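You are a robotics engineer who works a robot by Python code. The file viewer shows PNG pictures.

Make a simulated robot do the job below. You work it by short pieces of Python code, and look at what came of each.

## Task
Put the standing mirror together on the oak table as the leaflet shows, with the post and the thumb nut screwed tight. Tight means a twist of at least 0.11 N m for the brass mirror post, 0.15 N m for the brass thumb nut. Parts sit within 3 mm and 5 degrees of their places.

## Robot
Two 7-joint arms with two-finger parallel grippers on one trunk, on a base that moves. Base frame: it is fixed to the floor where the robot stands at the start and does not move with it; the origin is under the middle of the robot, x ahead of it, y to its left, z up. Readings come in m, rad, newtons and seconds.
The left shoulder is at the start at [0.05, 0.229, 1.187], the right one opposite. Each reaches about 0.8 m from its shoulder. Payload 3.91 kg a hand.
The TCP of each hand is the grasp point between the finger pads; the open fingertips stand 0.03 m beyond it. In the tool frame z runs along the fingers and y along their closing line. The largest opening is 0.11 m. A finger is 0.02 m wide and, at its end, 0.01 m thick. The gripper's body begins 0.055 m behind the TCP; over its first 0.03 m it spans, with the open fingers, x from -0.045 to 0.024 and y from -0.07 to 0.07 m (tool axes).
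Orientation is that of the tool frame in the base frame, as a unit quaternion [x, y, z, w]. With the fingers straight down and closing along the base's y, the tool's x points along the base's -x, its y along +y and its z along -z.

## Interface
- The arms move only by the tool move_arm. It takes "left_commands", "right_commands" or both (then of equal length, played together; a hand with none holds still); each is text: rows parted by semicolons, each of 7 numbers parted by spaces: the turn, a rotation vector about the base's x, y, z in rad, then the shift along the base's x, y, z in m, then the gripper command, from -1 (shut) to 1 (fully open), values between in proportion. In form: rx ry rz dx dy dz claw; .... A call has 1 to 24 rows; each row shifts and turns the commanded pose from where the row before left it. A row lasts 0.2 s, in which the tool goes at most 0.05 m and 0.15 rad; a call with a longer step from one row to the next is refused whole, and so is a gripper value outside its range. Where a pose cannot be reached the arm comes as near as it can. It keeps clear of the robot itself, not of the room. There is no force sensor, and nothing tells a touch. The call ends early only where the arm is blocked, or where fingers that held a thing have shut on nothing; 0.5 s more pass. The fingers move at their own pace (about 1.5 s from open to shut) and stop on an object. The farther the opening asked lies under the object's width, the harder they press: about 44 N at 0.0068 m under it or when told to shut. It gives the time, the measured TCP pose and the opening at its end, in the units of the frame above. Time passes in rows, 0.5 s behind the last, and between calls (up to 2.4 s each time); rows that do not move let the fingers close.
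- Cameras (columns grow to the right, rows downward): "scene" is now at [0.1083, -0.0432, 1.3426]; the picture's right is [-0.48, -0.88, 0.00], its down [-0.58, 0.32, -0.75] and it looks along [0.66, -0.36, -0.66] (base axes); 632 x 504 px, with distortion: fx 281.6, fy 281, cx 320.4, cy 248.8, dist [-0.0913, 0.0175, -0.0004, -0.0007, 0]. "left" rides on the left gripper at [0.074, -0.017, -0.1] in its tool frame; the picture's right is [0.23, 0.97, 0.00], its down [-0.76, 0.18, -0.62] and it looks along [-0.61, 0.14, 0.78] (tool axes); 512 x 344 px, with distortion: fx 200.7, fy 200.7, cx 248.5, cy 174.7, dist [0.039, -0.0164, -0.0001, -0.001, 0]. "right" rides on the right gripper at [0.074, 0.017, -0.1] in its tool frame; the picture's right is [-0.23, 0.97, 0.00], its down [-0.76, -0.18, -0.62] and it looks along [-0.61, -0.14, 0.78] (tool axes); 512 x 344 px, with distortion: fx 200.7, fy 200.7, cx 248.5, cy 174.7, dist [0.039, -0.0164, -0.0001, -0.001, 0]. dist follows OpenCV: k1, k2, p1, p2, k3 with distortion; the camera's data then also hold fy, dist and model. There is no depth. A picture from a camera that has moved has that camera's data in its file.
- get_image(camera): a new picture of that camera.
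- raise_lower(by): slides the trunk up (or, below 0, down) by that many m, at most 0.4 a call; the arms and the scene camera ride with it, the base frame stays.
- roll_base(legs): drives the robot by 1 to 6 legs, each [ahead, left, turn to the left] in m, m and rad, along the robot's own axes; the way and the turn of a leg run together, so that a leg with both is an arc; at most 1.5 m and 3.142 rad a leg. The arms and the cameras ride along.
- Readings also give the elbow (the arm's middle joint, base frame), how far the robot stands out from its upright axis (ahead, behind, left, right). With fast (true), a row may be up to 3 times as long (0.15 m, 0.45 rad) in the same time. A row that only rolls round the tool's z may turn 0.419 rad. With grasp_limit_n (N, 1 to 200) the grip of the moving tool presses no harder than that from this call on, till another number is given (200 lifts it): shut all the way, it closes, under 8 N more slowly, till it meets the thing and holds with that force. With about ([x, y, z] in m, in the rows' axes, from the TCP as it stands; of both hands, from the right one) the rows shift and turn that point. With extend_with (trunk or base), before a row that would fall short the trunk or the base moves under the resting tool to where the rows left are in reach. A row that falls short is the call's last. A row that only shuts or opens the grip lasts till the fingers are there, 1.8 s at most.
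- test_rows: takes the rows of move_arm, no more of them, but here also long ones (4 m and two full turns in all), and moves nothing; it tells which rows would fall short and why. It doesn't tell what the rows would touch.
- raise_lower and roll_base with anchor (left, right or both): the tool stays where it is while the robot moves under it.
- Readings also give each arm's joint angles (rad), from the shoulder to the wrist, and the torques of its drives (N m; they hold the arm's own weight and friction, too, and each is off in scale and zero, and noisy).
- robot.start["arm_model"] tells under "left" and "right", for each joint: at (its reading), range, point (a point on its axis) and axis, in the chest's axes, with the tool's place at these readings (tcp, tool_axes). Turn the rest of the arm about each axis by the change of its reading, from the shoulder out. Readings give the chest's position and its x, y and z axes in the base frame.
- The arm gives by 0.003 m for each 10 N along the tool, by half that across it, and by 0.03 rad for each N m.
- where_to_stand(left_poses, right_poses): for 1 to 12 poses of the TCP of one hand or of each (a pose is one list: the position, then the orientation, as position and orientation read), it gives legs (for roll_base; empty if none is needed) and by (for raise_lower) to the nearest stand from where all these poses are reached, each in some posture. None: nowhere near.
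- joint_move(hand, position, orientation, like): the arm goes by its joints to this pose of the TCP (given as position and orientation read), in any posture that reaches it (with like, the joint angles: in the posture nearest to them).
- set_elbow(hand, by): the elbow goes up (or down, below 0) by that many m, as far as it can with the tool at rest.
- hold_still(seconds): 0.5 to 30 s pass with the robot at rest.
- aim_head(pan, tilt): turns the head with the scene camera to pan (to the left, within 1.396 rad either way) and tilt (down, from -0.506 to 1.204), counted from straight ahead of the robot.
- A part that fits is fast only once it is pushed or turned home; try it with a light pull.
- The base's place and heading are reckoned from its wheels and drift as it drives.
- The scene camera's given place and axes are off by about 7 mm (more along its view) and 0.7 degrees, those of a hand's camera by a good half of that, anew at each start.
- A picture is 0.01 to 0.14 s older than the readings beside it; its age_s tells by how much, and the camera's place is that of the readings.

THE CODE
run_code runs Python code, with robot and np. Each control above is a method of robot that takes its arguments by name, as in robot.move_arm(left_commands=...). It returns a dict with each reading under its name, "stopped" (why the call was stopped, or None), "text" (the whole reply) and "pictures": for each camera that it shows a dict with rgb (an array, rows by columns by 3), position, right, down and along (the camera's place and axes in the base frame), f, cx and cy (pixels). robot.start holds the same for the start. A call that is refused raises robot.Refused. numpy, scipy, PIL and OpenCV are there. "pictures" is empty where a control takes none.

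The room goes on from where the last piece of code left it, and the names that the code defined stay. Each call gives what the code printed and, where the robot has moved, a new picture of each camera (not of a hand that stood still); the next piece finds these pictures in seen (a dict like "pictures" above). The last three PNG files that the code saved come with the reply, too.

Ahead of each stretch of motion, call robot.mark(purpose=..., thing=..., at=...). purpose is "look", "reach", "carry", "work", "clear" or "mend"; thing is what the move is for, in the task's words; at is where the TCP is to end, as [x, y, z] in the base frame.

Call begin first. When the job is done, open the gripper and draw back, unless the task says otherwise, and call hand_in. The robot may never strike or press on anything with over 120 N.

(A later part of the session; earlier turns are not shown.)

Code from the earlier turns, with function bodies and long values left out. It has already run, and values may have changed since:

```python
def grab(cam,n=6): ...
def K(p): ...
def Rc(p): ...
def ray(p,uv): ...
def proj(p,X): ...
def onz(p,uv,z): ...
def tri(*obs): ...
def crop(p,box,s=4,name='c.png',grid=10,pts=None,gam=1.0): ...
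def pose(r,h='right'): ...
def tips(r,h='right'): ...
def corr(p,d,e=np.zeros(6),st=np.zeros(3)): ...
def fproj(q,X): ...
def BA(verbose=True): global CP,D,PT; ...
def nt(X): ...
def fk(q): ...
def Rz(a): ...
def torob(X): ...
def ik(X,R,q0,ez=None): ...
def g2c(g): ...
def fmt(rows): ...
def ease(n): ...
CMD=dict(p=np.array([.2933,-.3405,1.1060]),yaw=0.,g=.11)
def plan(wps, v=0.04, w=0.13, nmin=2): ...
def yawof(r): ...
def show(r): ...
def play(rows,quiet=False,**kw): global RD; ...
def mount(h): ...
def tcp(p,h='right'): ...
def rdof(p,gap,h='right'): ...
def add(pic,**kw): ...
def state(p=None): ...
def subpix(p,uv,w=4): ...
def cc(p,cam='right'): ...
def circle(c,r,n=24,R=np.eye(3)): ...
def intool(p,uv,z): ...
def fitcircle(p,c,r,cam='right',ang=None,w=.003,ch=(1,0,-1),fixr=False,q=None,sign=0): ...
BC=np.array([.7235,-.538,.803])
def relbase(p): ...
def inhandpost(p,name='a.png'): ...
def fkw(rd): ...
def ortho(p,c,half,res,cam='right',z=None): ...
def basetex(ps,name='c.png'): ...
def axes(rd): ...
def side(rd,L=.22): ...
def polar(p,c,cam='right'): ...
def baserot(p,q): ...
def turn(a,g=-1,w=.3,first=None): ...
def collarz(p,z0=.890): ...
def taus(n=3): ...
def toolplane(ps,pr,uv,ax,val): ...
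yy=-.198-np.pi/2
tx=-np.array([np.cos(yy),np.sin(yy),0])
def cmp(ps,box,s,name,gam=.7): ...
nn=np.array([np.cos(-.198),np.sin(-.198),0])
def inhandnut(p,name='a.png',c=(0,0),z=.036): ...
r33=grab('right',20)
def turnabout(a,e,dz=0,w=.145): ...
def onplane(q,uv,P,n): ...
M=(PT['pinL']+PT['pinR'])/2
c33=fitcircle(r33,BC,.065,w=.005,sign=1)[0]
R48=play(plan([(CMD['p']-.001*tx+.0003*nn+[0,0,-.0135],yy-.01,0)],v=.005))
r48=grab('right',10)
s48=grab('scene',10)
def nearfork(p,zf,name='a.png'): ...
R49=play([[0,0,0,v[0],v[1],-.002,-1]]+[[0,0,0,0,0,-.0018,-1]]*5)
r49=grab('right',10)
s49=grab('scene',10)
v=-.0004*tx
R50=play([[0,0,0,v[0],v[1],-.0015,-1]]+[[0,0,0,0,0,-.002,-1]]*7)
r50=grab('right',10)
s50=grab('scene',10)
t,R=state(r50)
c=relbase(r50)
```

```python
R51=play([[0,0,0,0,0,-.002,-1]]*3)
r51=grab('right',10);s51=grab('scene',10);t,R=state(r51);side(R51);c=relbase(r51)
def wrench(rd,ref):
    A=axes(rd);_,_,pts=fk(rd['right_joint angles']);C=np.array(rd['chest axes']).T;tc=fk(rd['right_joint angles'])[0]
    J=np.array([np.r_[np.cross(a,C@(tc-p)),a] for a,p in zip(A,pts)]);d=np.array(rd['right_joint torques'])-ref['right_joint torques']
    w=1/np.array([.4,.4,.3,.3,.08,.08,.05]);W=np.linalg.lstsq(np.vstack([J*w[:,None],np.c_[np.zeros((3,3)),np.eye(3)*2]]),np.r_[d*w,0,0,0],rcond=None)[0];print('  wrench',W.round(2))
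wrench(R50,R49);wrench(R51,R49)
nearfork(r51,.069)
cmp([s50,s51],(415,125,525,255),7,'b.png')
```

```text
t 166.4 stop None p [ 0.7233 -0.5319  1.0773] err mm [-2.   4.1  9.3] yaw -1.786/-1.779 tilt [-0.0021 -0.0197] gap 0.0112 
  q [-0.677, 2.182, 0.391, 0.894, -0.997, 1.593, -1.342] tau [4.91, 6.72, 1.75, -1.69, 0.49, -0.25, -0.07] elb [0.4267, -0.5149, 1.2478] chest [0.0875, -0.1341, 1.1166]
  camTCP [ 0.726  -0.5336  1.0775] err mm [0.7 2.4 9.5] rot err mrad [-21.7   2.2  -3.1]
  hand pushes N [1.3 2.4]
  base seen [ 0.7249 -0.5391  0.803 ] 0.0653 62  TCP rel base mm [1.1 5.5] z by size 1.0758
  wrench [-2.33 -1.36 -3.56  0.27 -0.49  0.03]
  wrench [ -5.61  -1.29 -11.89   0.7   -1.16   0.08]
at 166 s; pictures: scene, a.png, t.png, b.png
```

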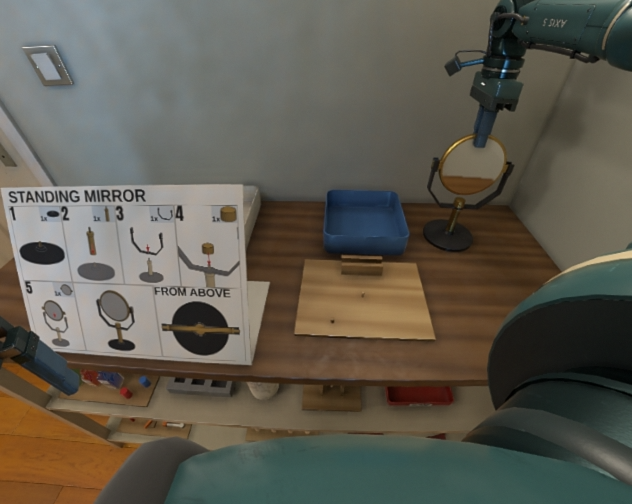

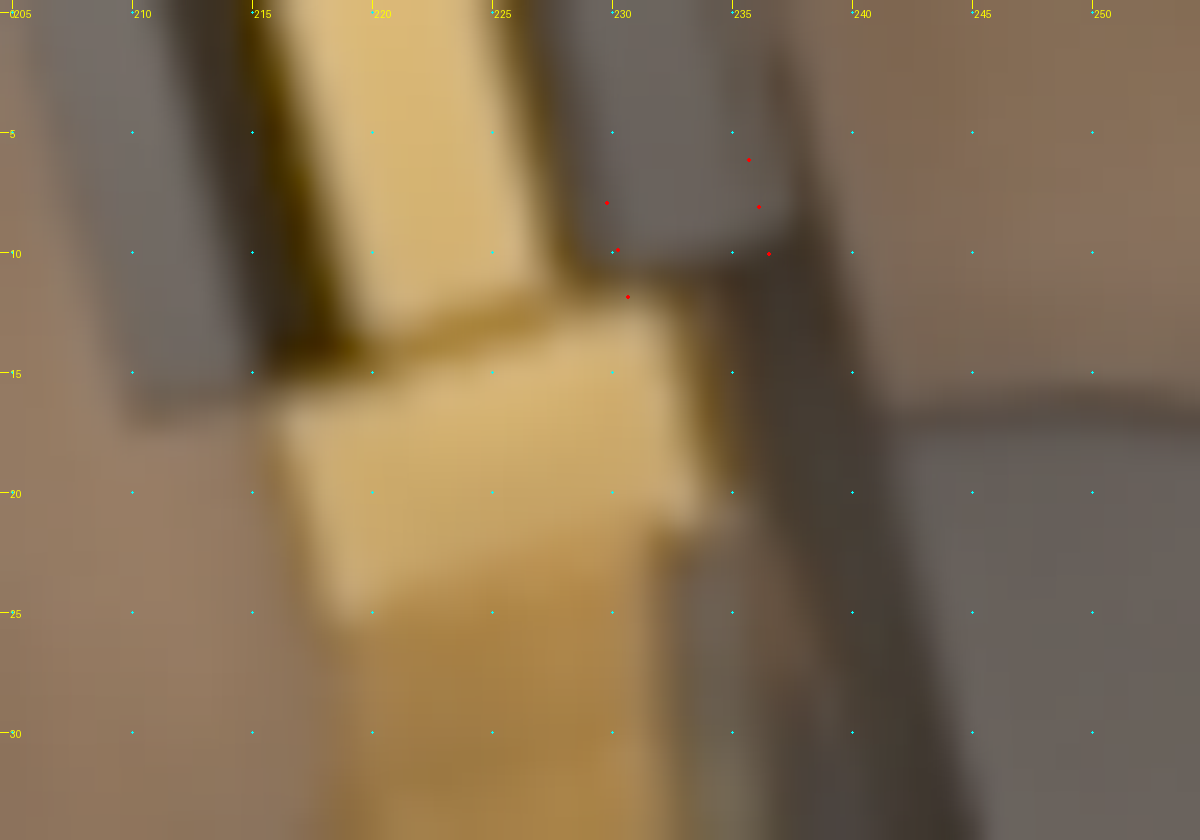

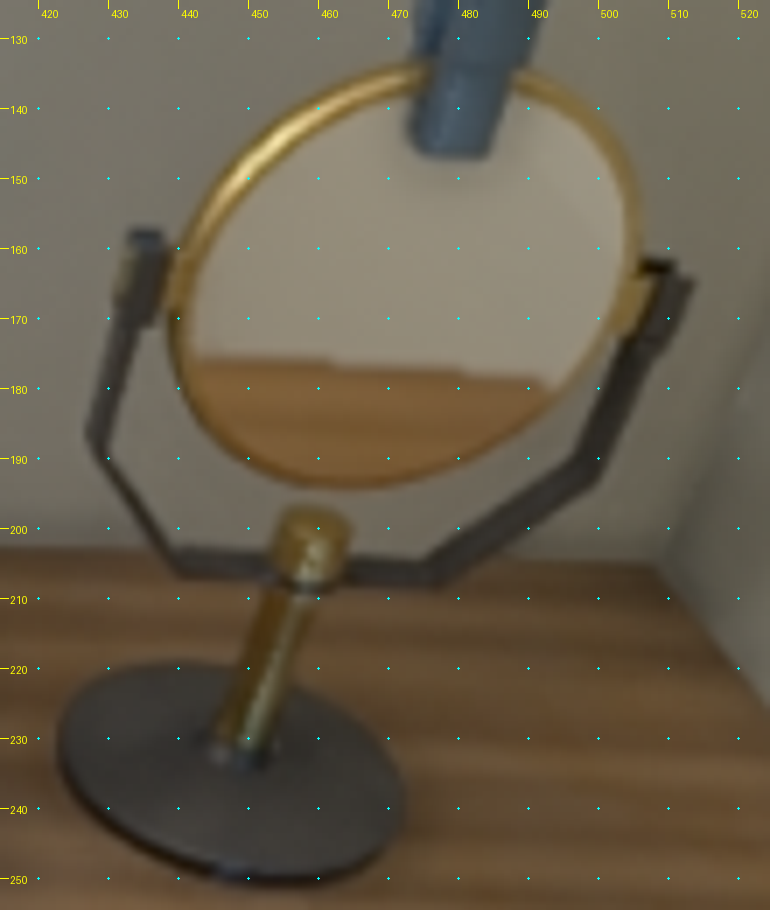

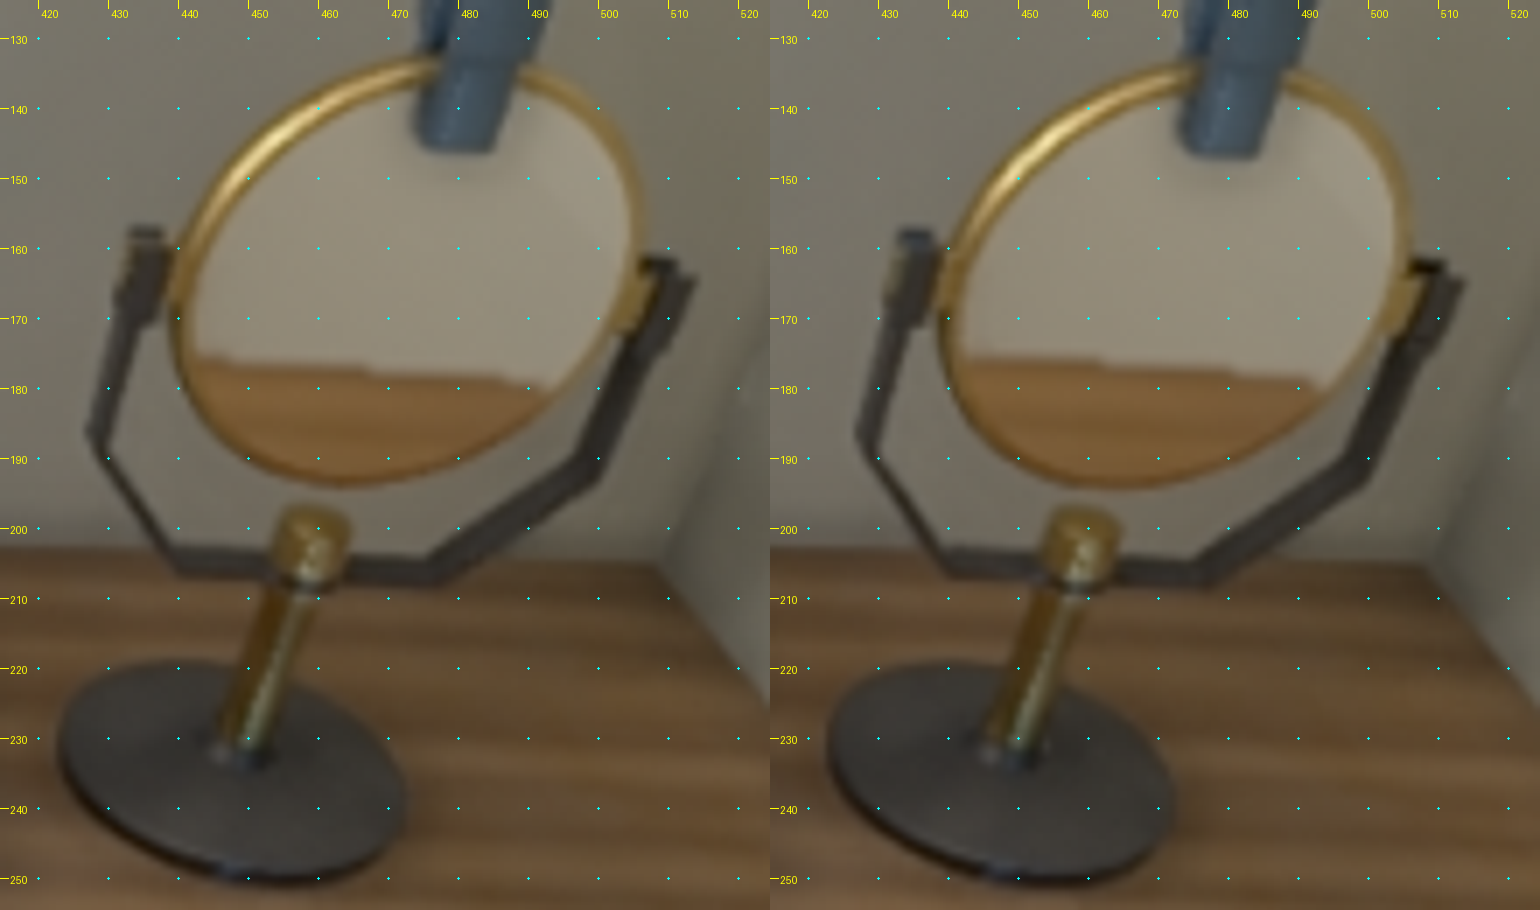

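```python
print([onplane(CP['r31'],uv,M+o*nn,nn).round(4) for uv,o in(((493,212),-.003),((510.5,228),-.003),((465,214.5),-.006),((483,233.5),-.006))])
w=-.005*nn;v=.0004*tx
R52=play([[w[0],w[1],0,v[0],v[1],-.0018,-1]]*3)
r52=grab('right',10);s52=grab('scene',10);t,R=state(r52);side(R52);c=relbase(r52);wrench(R52,R49)
nearfork(r52,.069)
cmp([s51,s52],(415,125,525,255),7,'b.png')
```

```text
[array([ 0.6434, -0.1907,  0.8709]), array([ 0.6433, -0.1911,  0.8864]), array([ 0.6369, -0.2075,  0.8688]), array([ 0.6367, -0.2084,  0.8871])]
t 167.2 stop None p [ 0.7235 -0.5312  1.0774] err mm [-2.   3.6 14.8] yaw -1.779/-1.779 tilt [ 0.0058 -0.0262] gap 0.0112 
  q [-0.668, 2.178, 0.387, 0.909, -1.005, 1.583, -1.337] tau [1.31, 4.4, 0.71, 0.73, 0.64, -0.04, -0.2] elb [0.4249, -0.5168, 1.2515] chest [0.0855, -0.1334, 1.1179]
  camTCP [ 0.7252 -0.5329  1.0764] err mm [-0.3  1.9 13.8] rot err mrad [-26.2  -4.8   0.6]
  hand pushes N [0.3 3.1]
  base seen [ 0.7249 -0.5391  0.803 ] 0.0651 63  TCP rel base mm [0.3 6.2] z by size 1.0758
  wrench [ -7.81   0.92 -20.89   0.41  -1.39   0.23]
at 167 s; pictures: scene, a.png, t.png, b.png
```

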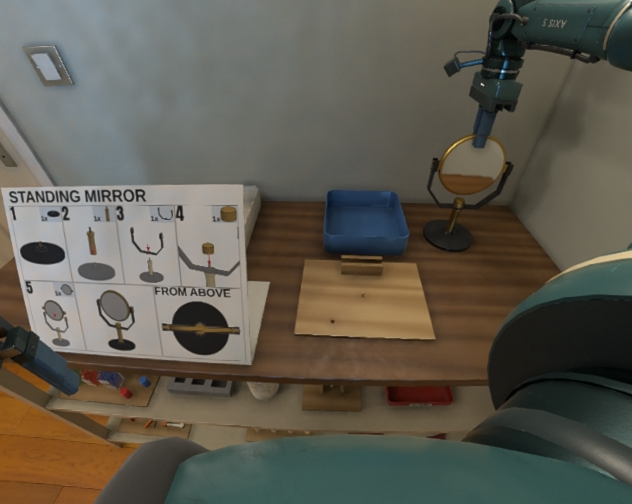

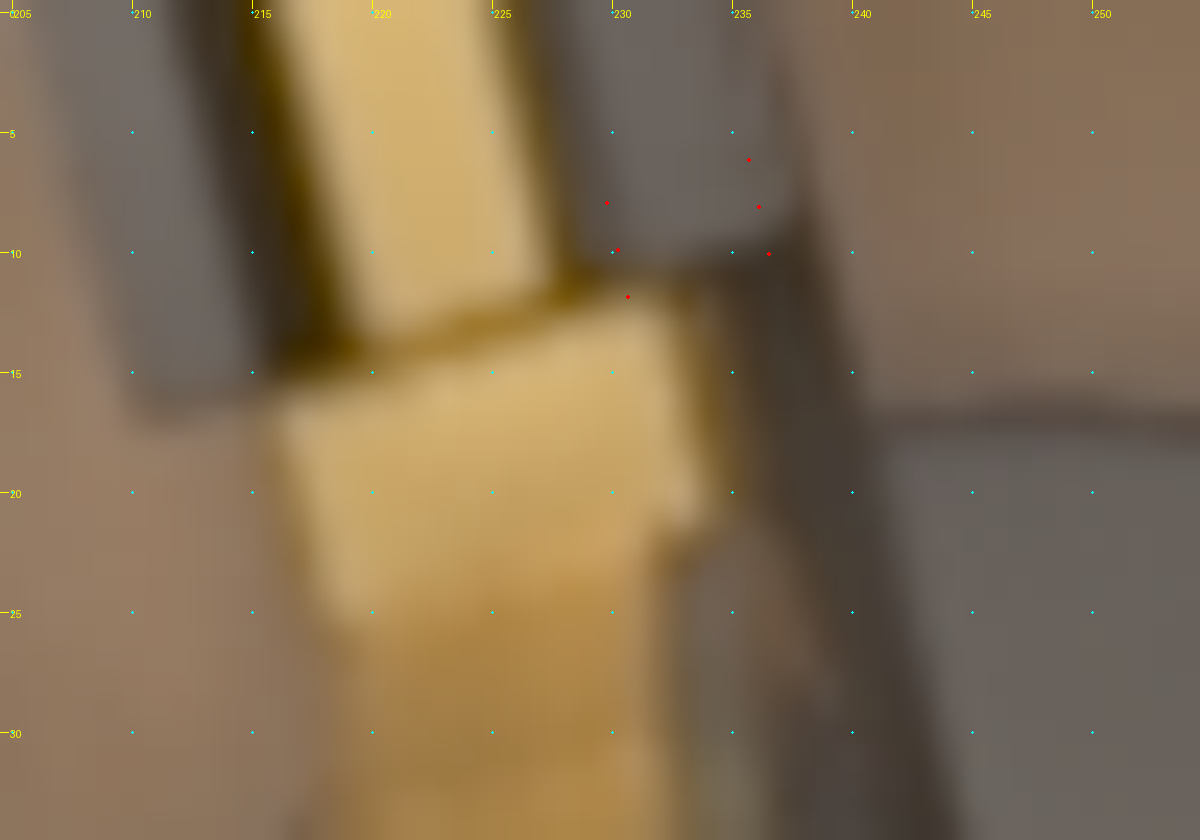

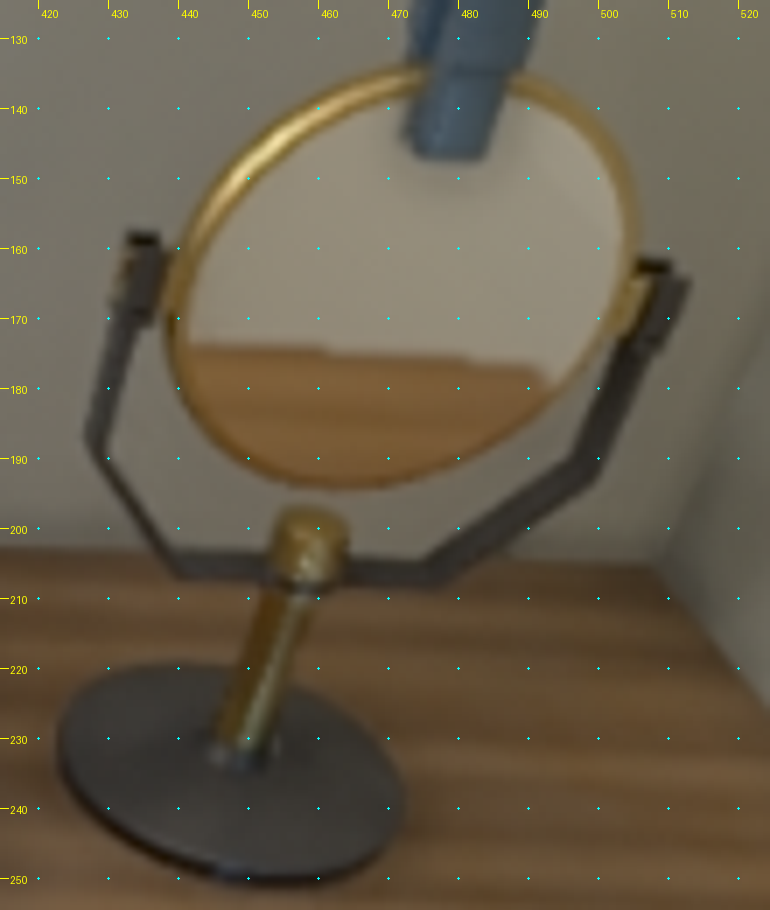

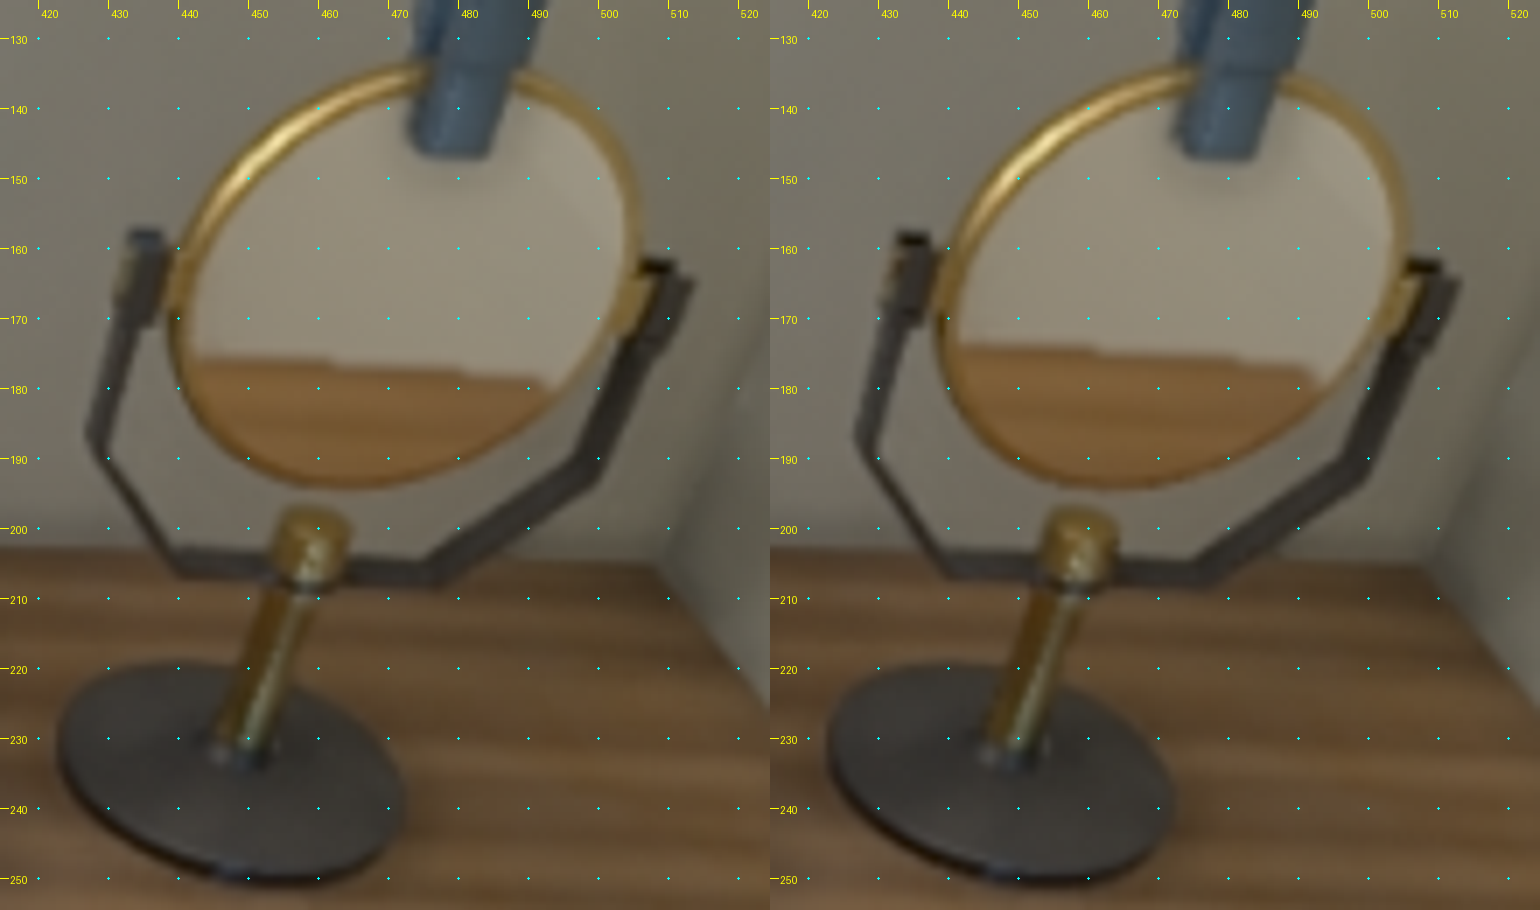

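```python
R53=play([[0,0,0,0,0,e*.0155,-1] for e in np.diff(ease(7))])
r53=grab('right',10);s53=grab('scene',10);t,R=state(r53);side(R53);c=relbase(r53);wrench(R53,R49)
nearfork(r53,.069)
cmp([s51,s53],(415,125,525,255),7,'b.png')
```

```text
t 169.0 stop None p [ 0.7254 -0.5329  1.0803] err mm [-0.1  1.9  2.2] yaw -1.782/-1.779 tilt [-0.0056 -0.0122] gap 0.0112 
  q [-0.681, 2.189, 0.393, 0.873, -0.984, 1.609, -1.356] tau [8.46, 12.58, 3.65, -4.41, -0.06, -0.32, -0.15] elb [0.4253, -0.5151, 1.2513] chest [0.0867, -0.1338, 1.1166]
  camTCP [ 0.7265 -0.5332  1.0796] err mm [1.  1.6 1.5] rot err mrad [-11.5   8.6  -1.8]
  hand pushes N [ 1.7 -0.1]
  base seen [ 0.7239 -0.5374  0.803 ] 0.0651 62  TCP rel base mm [2.6 4.2] z by size 1.0790
  wrench [ 1.96 -1.42  1.55  0.18  0.17  0.12]
at 169 s; pictures: scene, right, a.png, t.png, b.png
```

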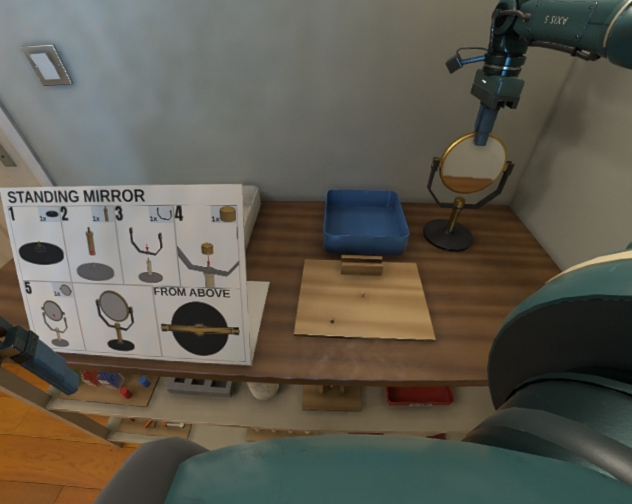

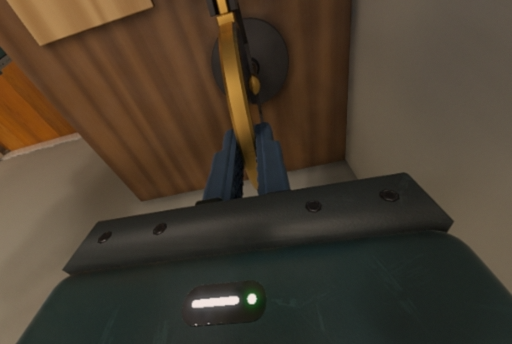

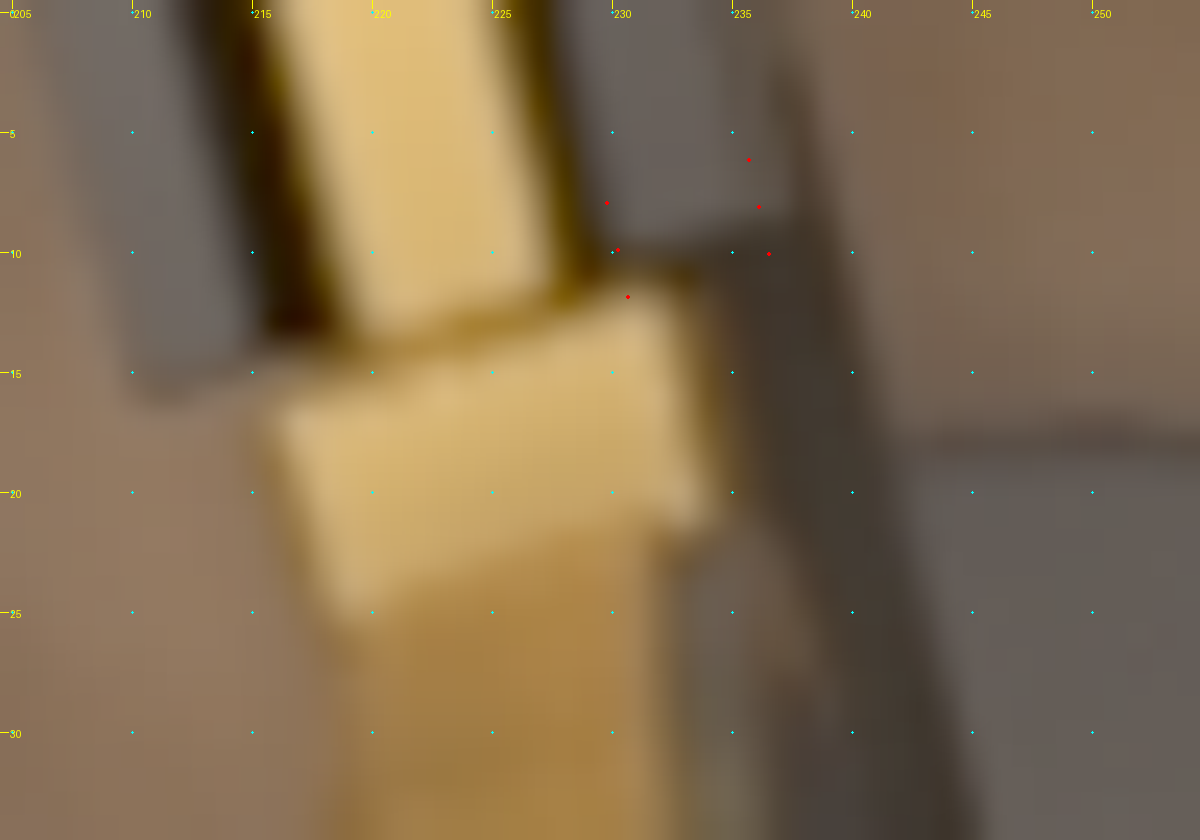

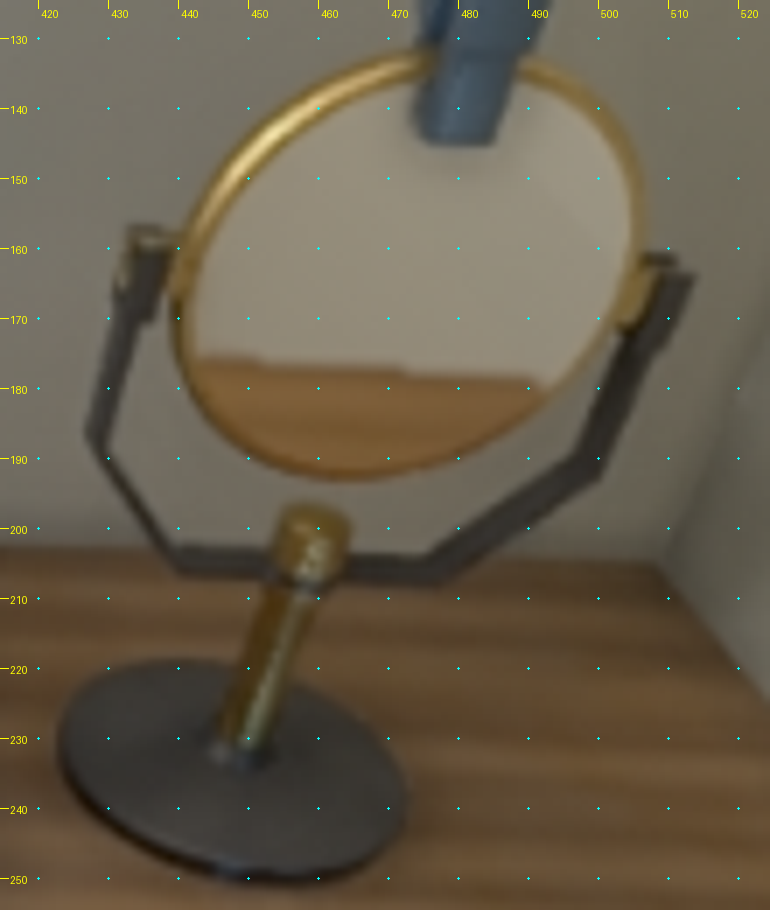

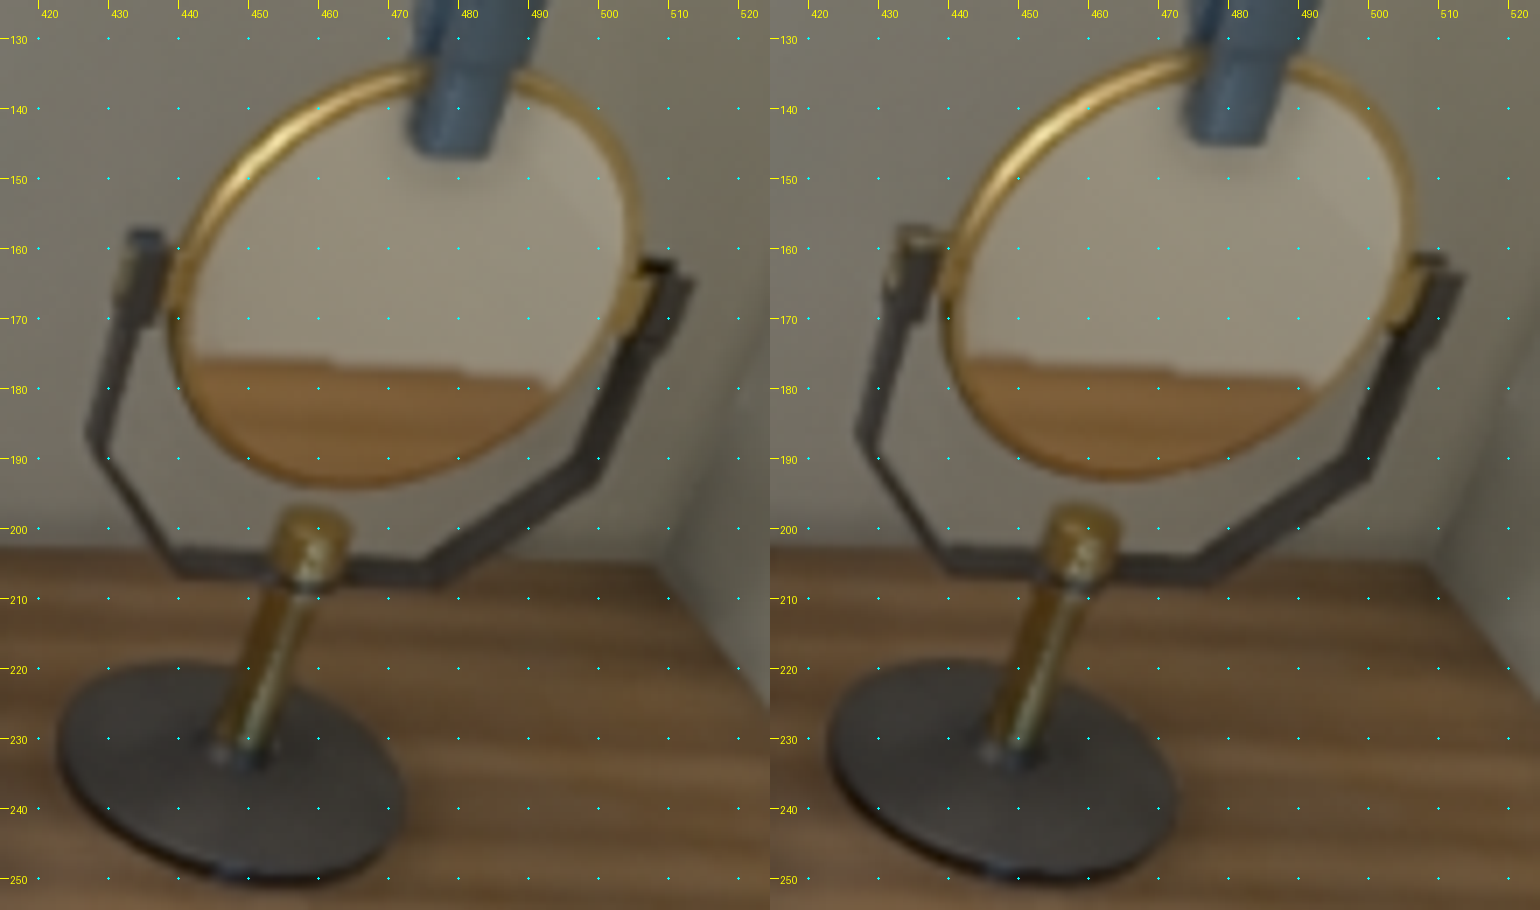

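```python
R54=play([[0,0,0,0,0,-e*.022,-1] for e in np.diff(ease(10))])
r54=grab('right',10);s54=grab('scene',10);t,R=state(r54);side(R54);c=relbase(r54);wrench(R54,R49)
nearfork(r54,.069)
cmp([s52,s54],(415,125,525,255),7,'b.png')
```

```text
t 171.0 stop None p [ 0.7228 -0.5309  1.0762] err mm [-2.7  3.9 20.1] yaw -1.784/-1.779 tilt [ 0.007  -0.0278] gap 0.0112 
  q [-0.672, 2.18, 0.382, 0.908, -1.002, 1.576, -1.339] tau [-1.83, 2.55, -0.01, 2.15, 0.91, -0.67, 0.01] elb [0.4249, -0.5168, 1.2505] chest [0.0849, -0.1328, 1.1167]
  camTCP [ 0.7251 -0.5328  1.0763] err mm [-0.4  2.  20.2] rot err mrad [-26.8  -8.9  -2.1]
  hand pushes N [3.2 4.4]
  base seen [ 0.7248 -0.5388  0.803 ] 0.0651 63  TCP rel base mm [0.3 6. ] z by size 1.0757
  wrench [ -5.04   2.43 -29.17   0.37  -1.51   0.03]
at 171 s; pictures: scene, right, a.png, t.png, b.png
```

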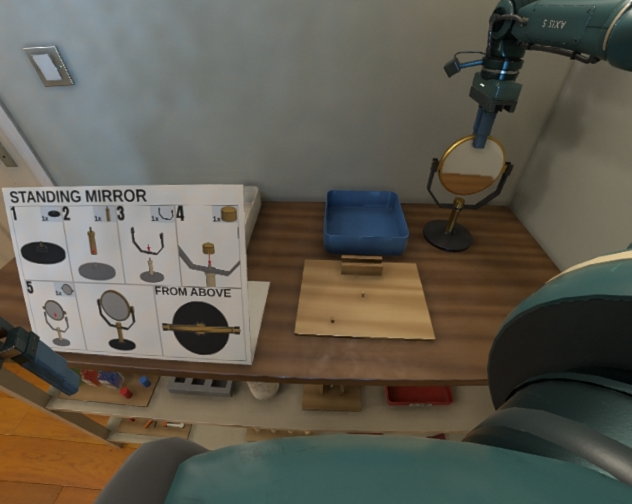

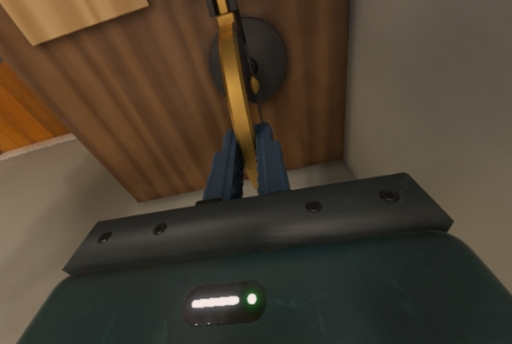

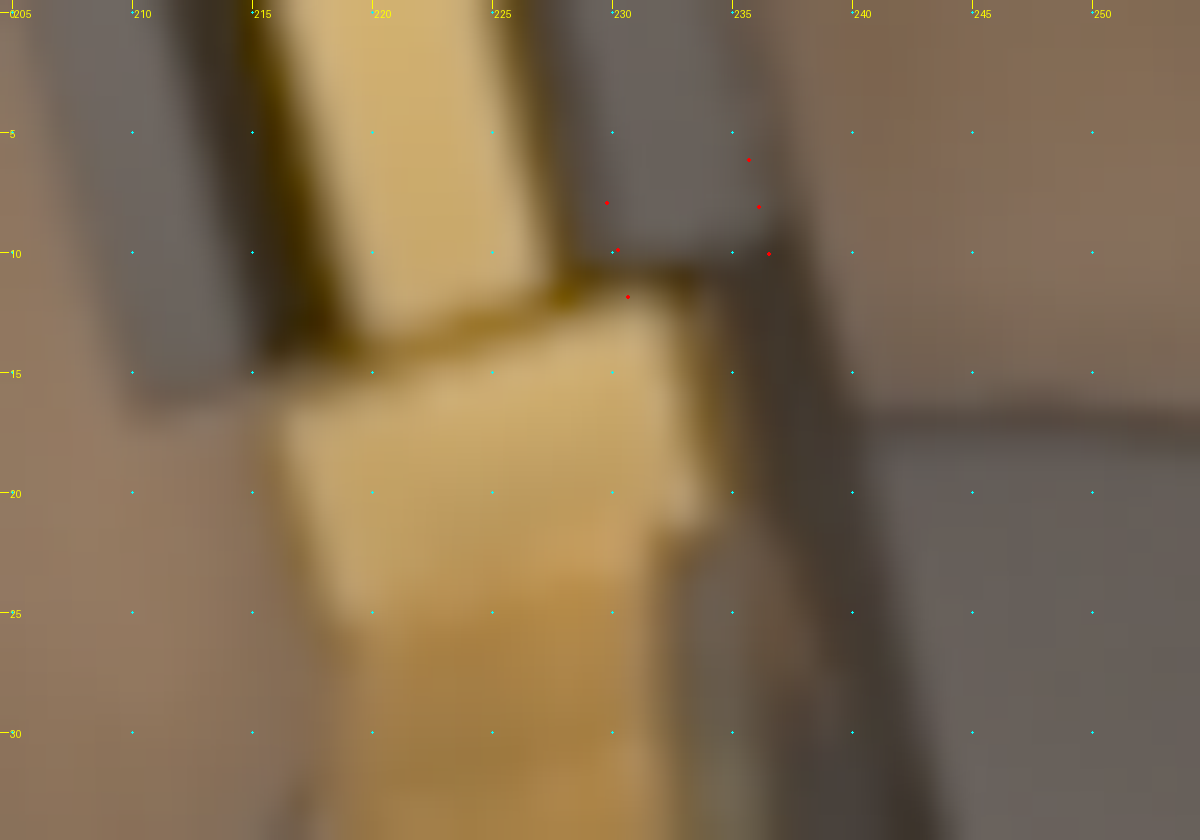

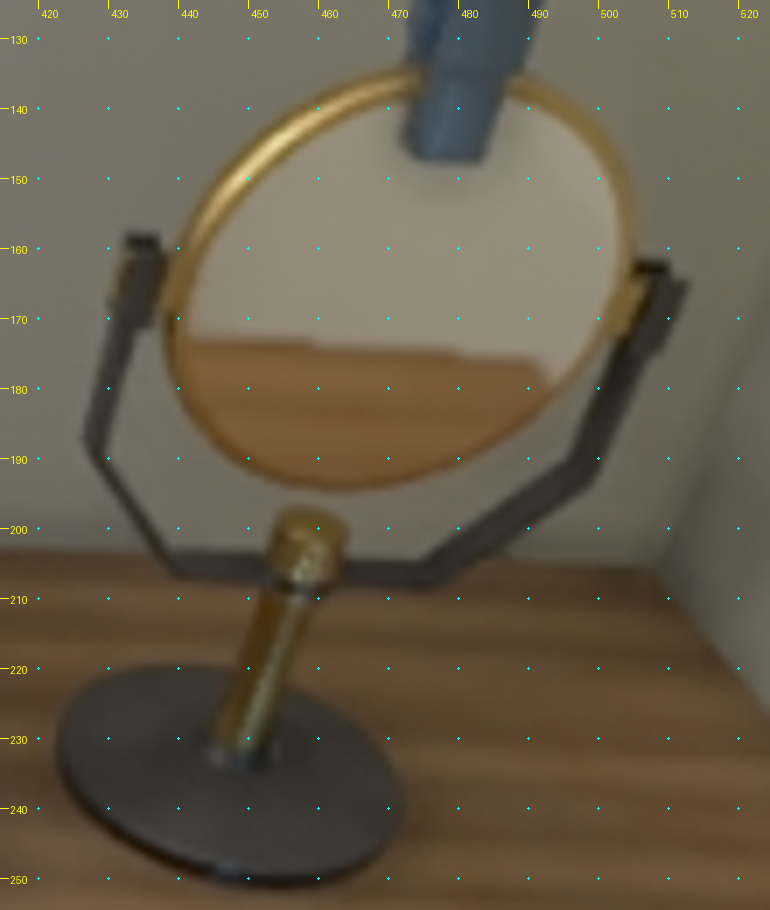

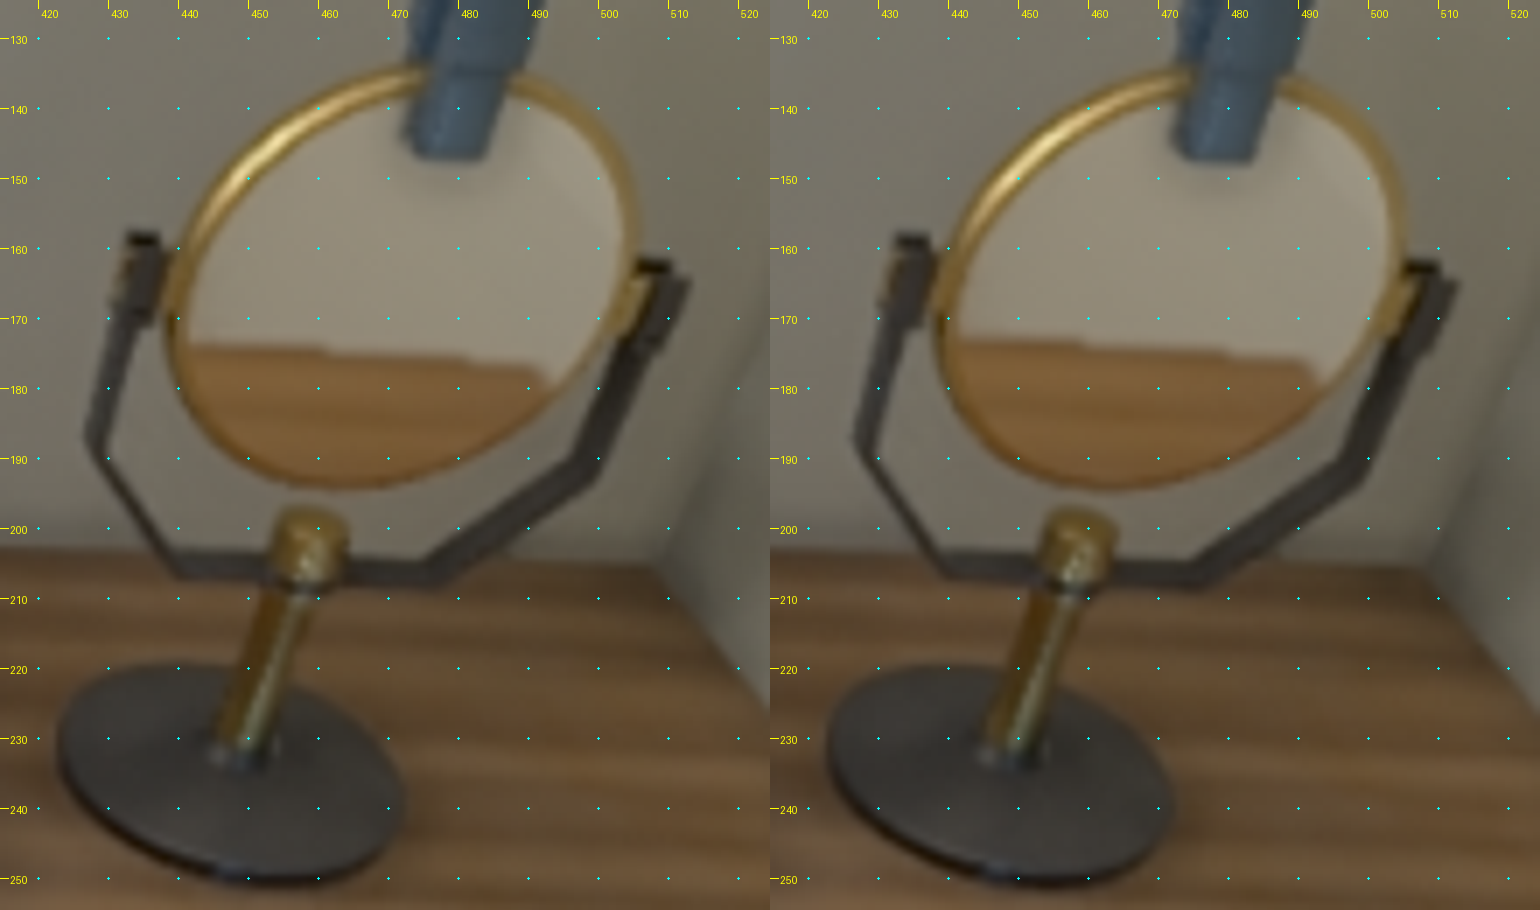

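```python
robot.mark(purpose='clear',thing='mirror',at=[.52,-.51,1.15])
play([[0,0,0,0,0,e*.0168,-1] for e in np.diff(ease(6))]+[[0,0,0,0,0,0,-1],[0,0,0,0,0,0,g2c(.05)]])
r55=grab('right',10)
p0=CMD['p'].copy();y0=CMD['yaw']
rows=plan([((p0[0],p0[1],1.112),y0,.05),((.69,-.528,1.128),y0,.05),((.52,-.51,1.15),y0+.5,.05)],v=.035)
tr=robot.test_rows(right_commands=fmt(rows))['text'];print(tr)
if 'every row' in tr:
    R56=play(rows)
r56=grab('right',10);s56=grab('scene',10)
crop(s56,(405,110,545,260),8,'a.png',gam=.7)
crop(r55,(190,0,310,200),6,'b.png',gam=.6)
```

```text
t 173.1 stop None p [ 0.7248 -0.534   1.0748] err mm [-0.7  0.8  1.9] yaw -1.781/-1.779 tilt [-0.0081 -0.0091] gap 0.0502 
  q [-0.679, 2.183, 0.384, 0.885, -0.983, 1.597, -1.354] tau [8.03, 10.52, 3.08, -3.45, 0.0, 0.01, 0.01] elb [0.4243, -0.5192, 1.2506] chest [0.0867, -0.1339, 1.1181]
every row is in reach
t 175.8 stop None p [ 0.5197 -0.5067  1.1522] err mm [-0.3  3.3  2.2] yaw -1.280/-1.279 tilt [-0.0012 -0.0116] gap 0.0502 
  q [0.534, 2.182, -0.286, 1.772, -0.998, 1.761, -1.492] tau [1.15, 10.03, 4.06, -3.6, 0.04, 0.14, 0.07] elb [0.2405, -0.5971, 1.2744] chest [0.0873, -0.1348, 1.1201]
at 176 s; pictures: scene, right, a.png, b.png
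```

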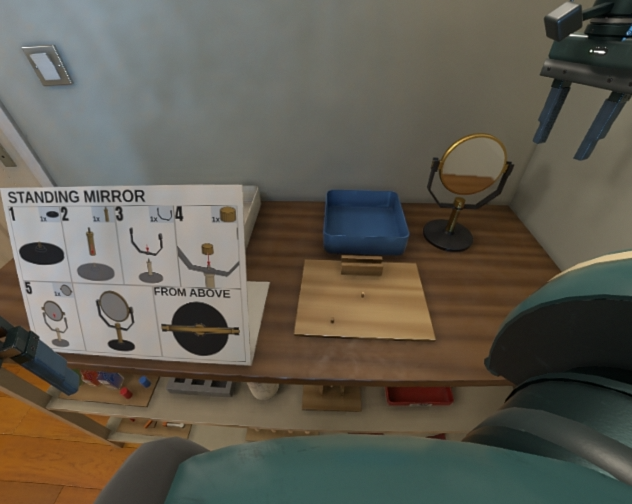

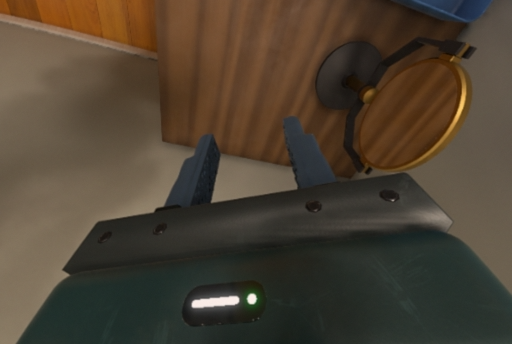

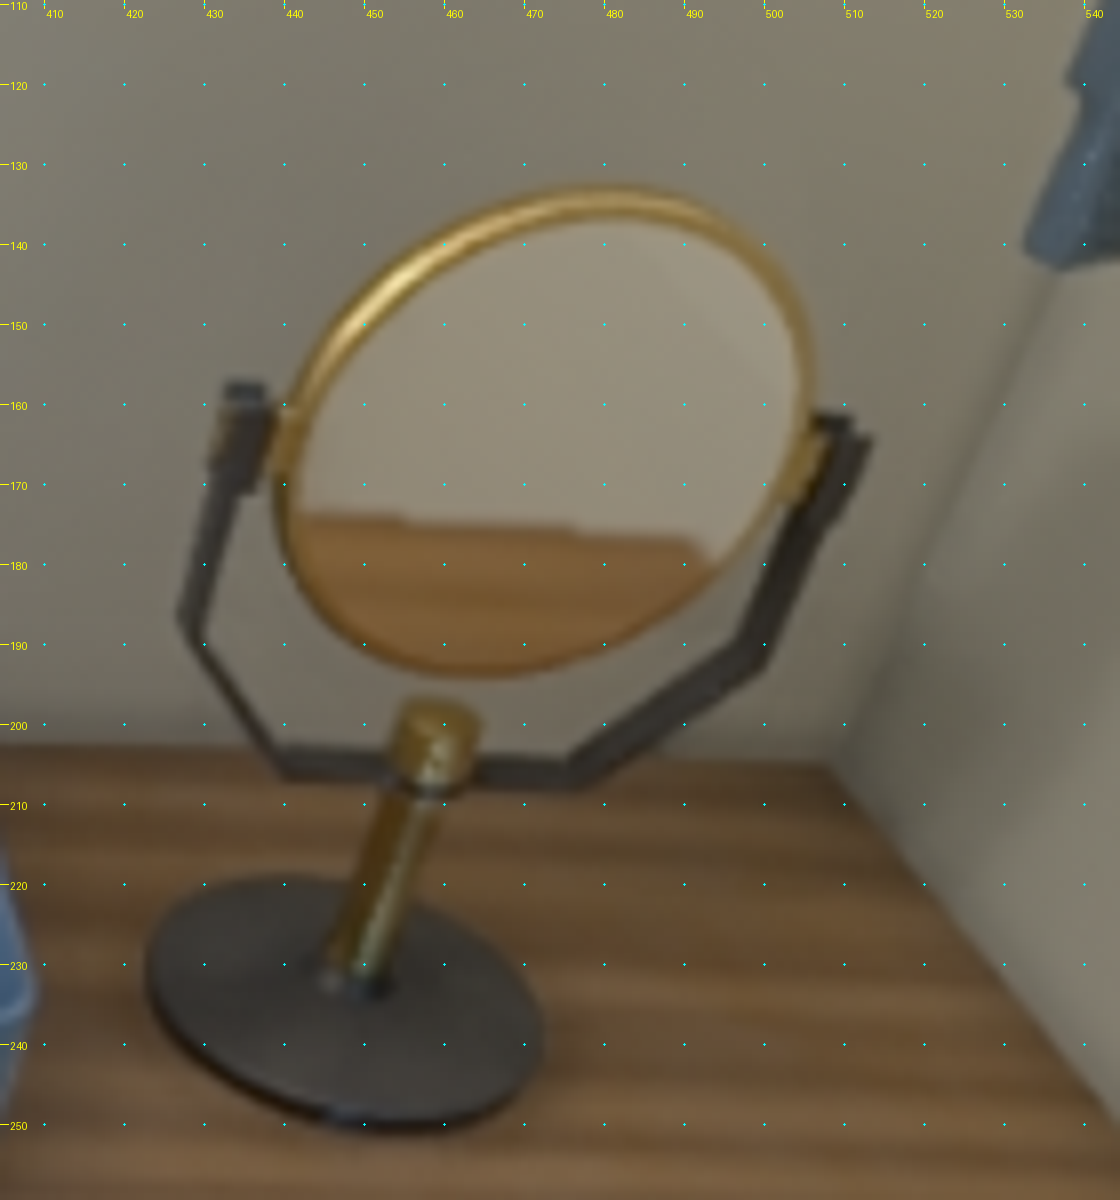

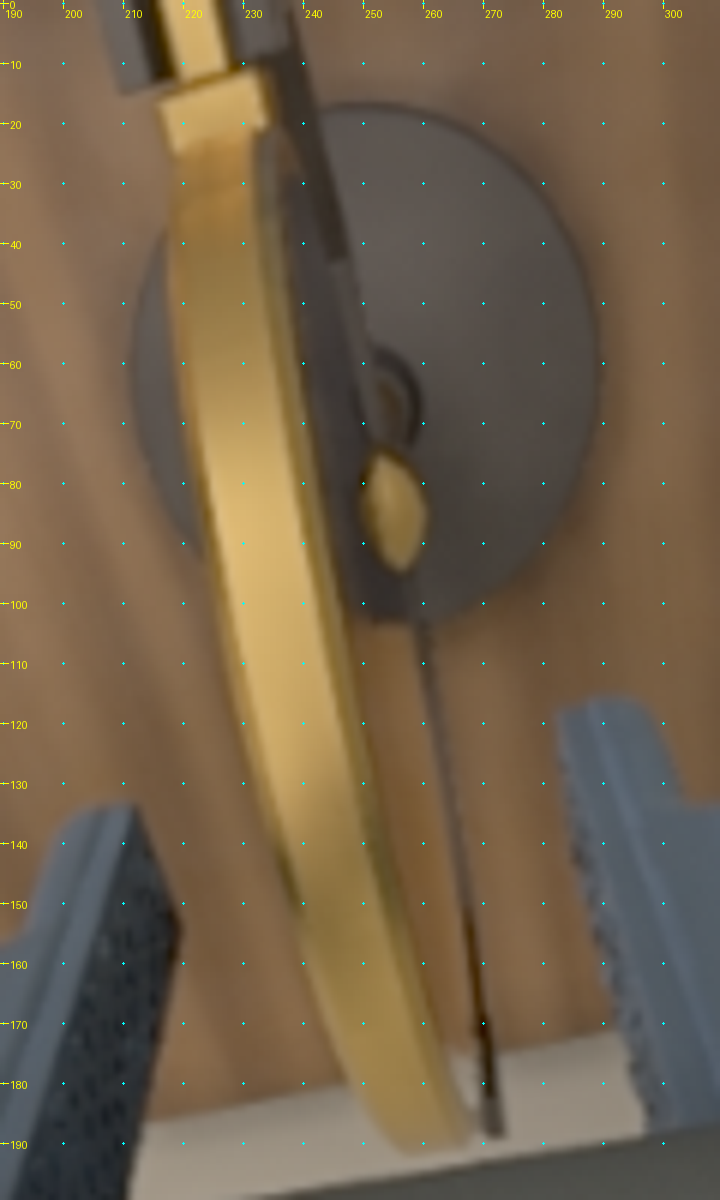

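```python
cb=fitcircle(r56,BC,.065,w=.006,sign=1);print(cb)
n2=Rz(-.01)@nn;t2=Rz(-.01)@tx;a=np.linspace(0,2*np.pi,36,endpoint=False)
def ring(c): return np.r_[c[:2],.9962]-.006*n2+.07*(np.outer(np.cos(a),t2)+np.outer(np.sin(a),[0,0,1]))
crop(r56,(305,25,490,190),7,'a.png',gam=.6,pts=fproj(cc(r56),ring(cb[0])))
crop(s56,(405,110,545,260),7,'b.png',gam=.7,pts=fproj(cc(s56,'scene'),ring(np.array([.7242,-.5385]))))
```

```text
(array([ 0.7244, -0.5377,  0.803 ]), np.float64(0.0652), 37)
at 176 s; pictures: a.png, b.png
```

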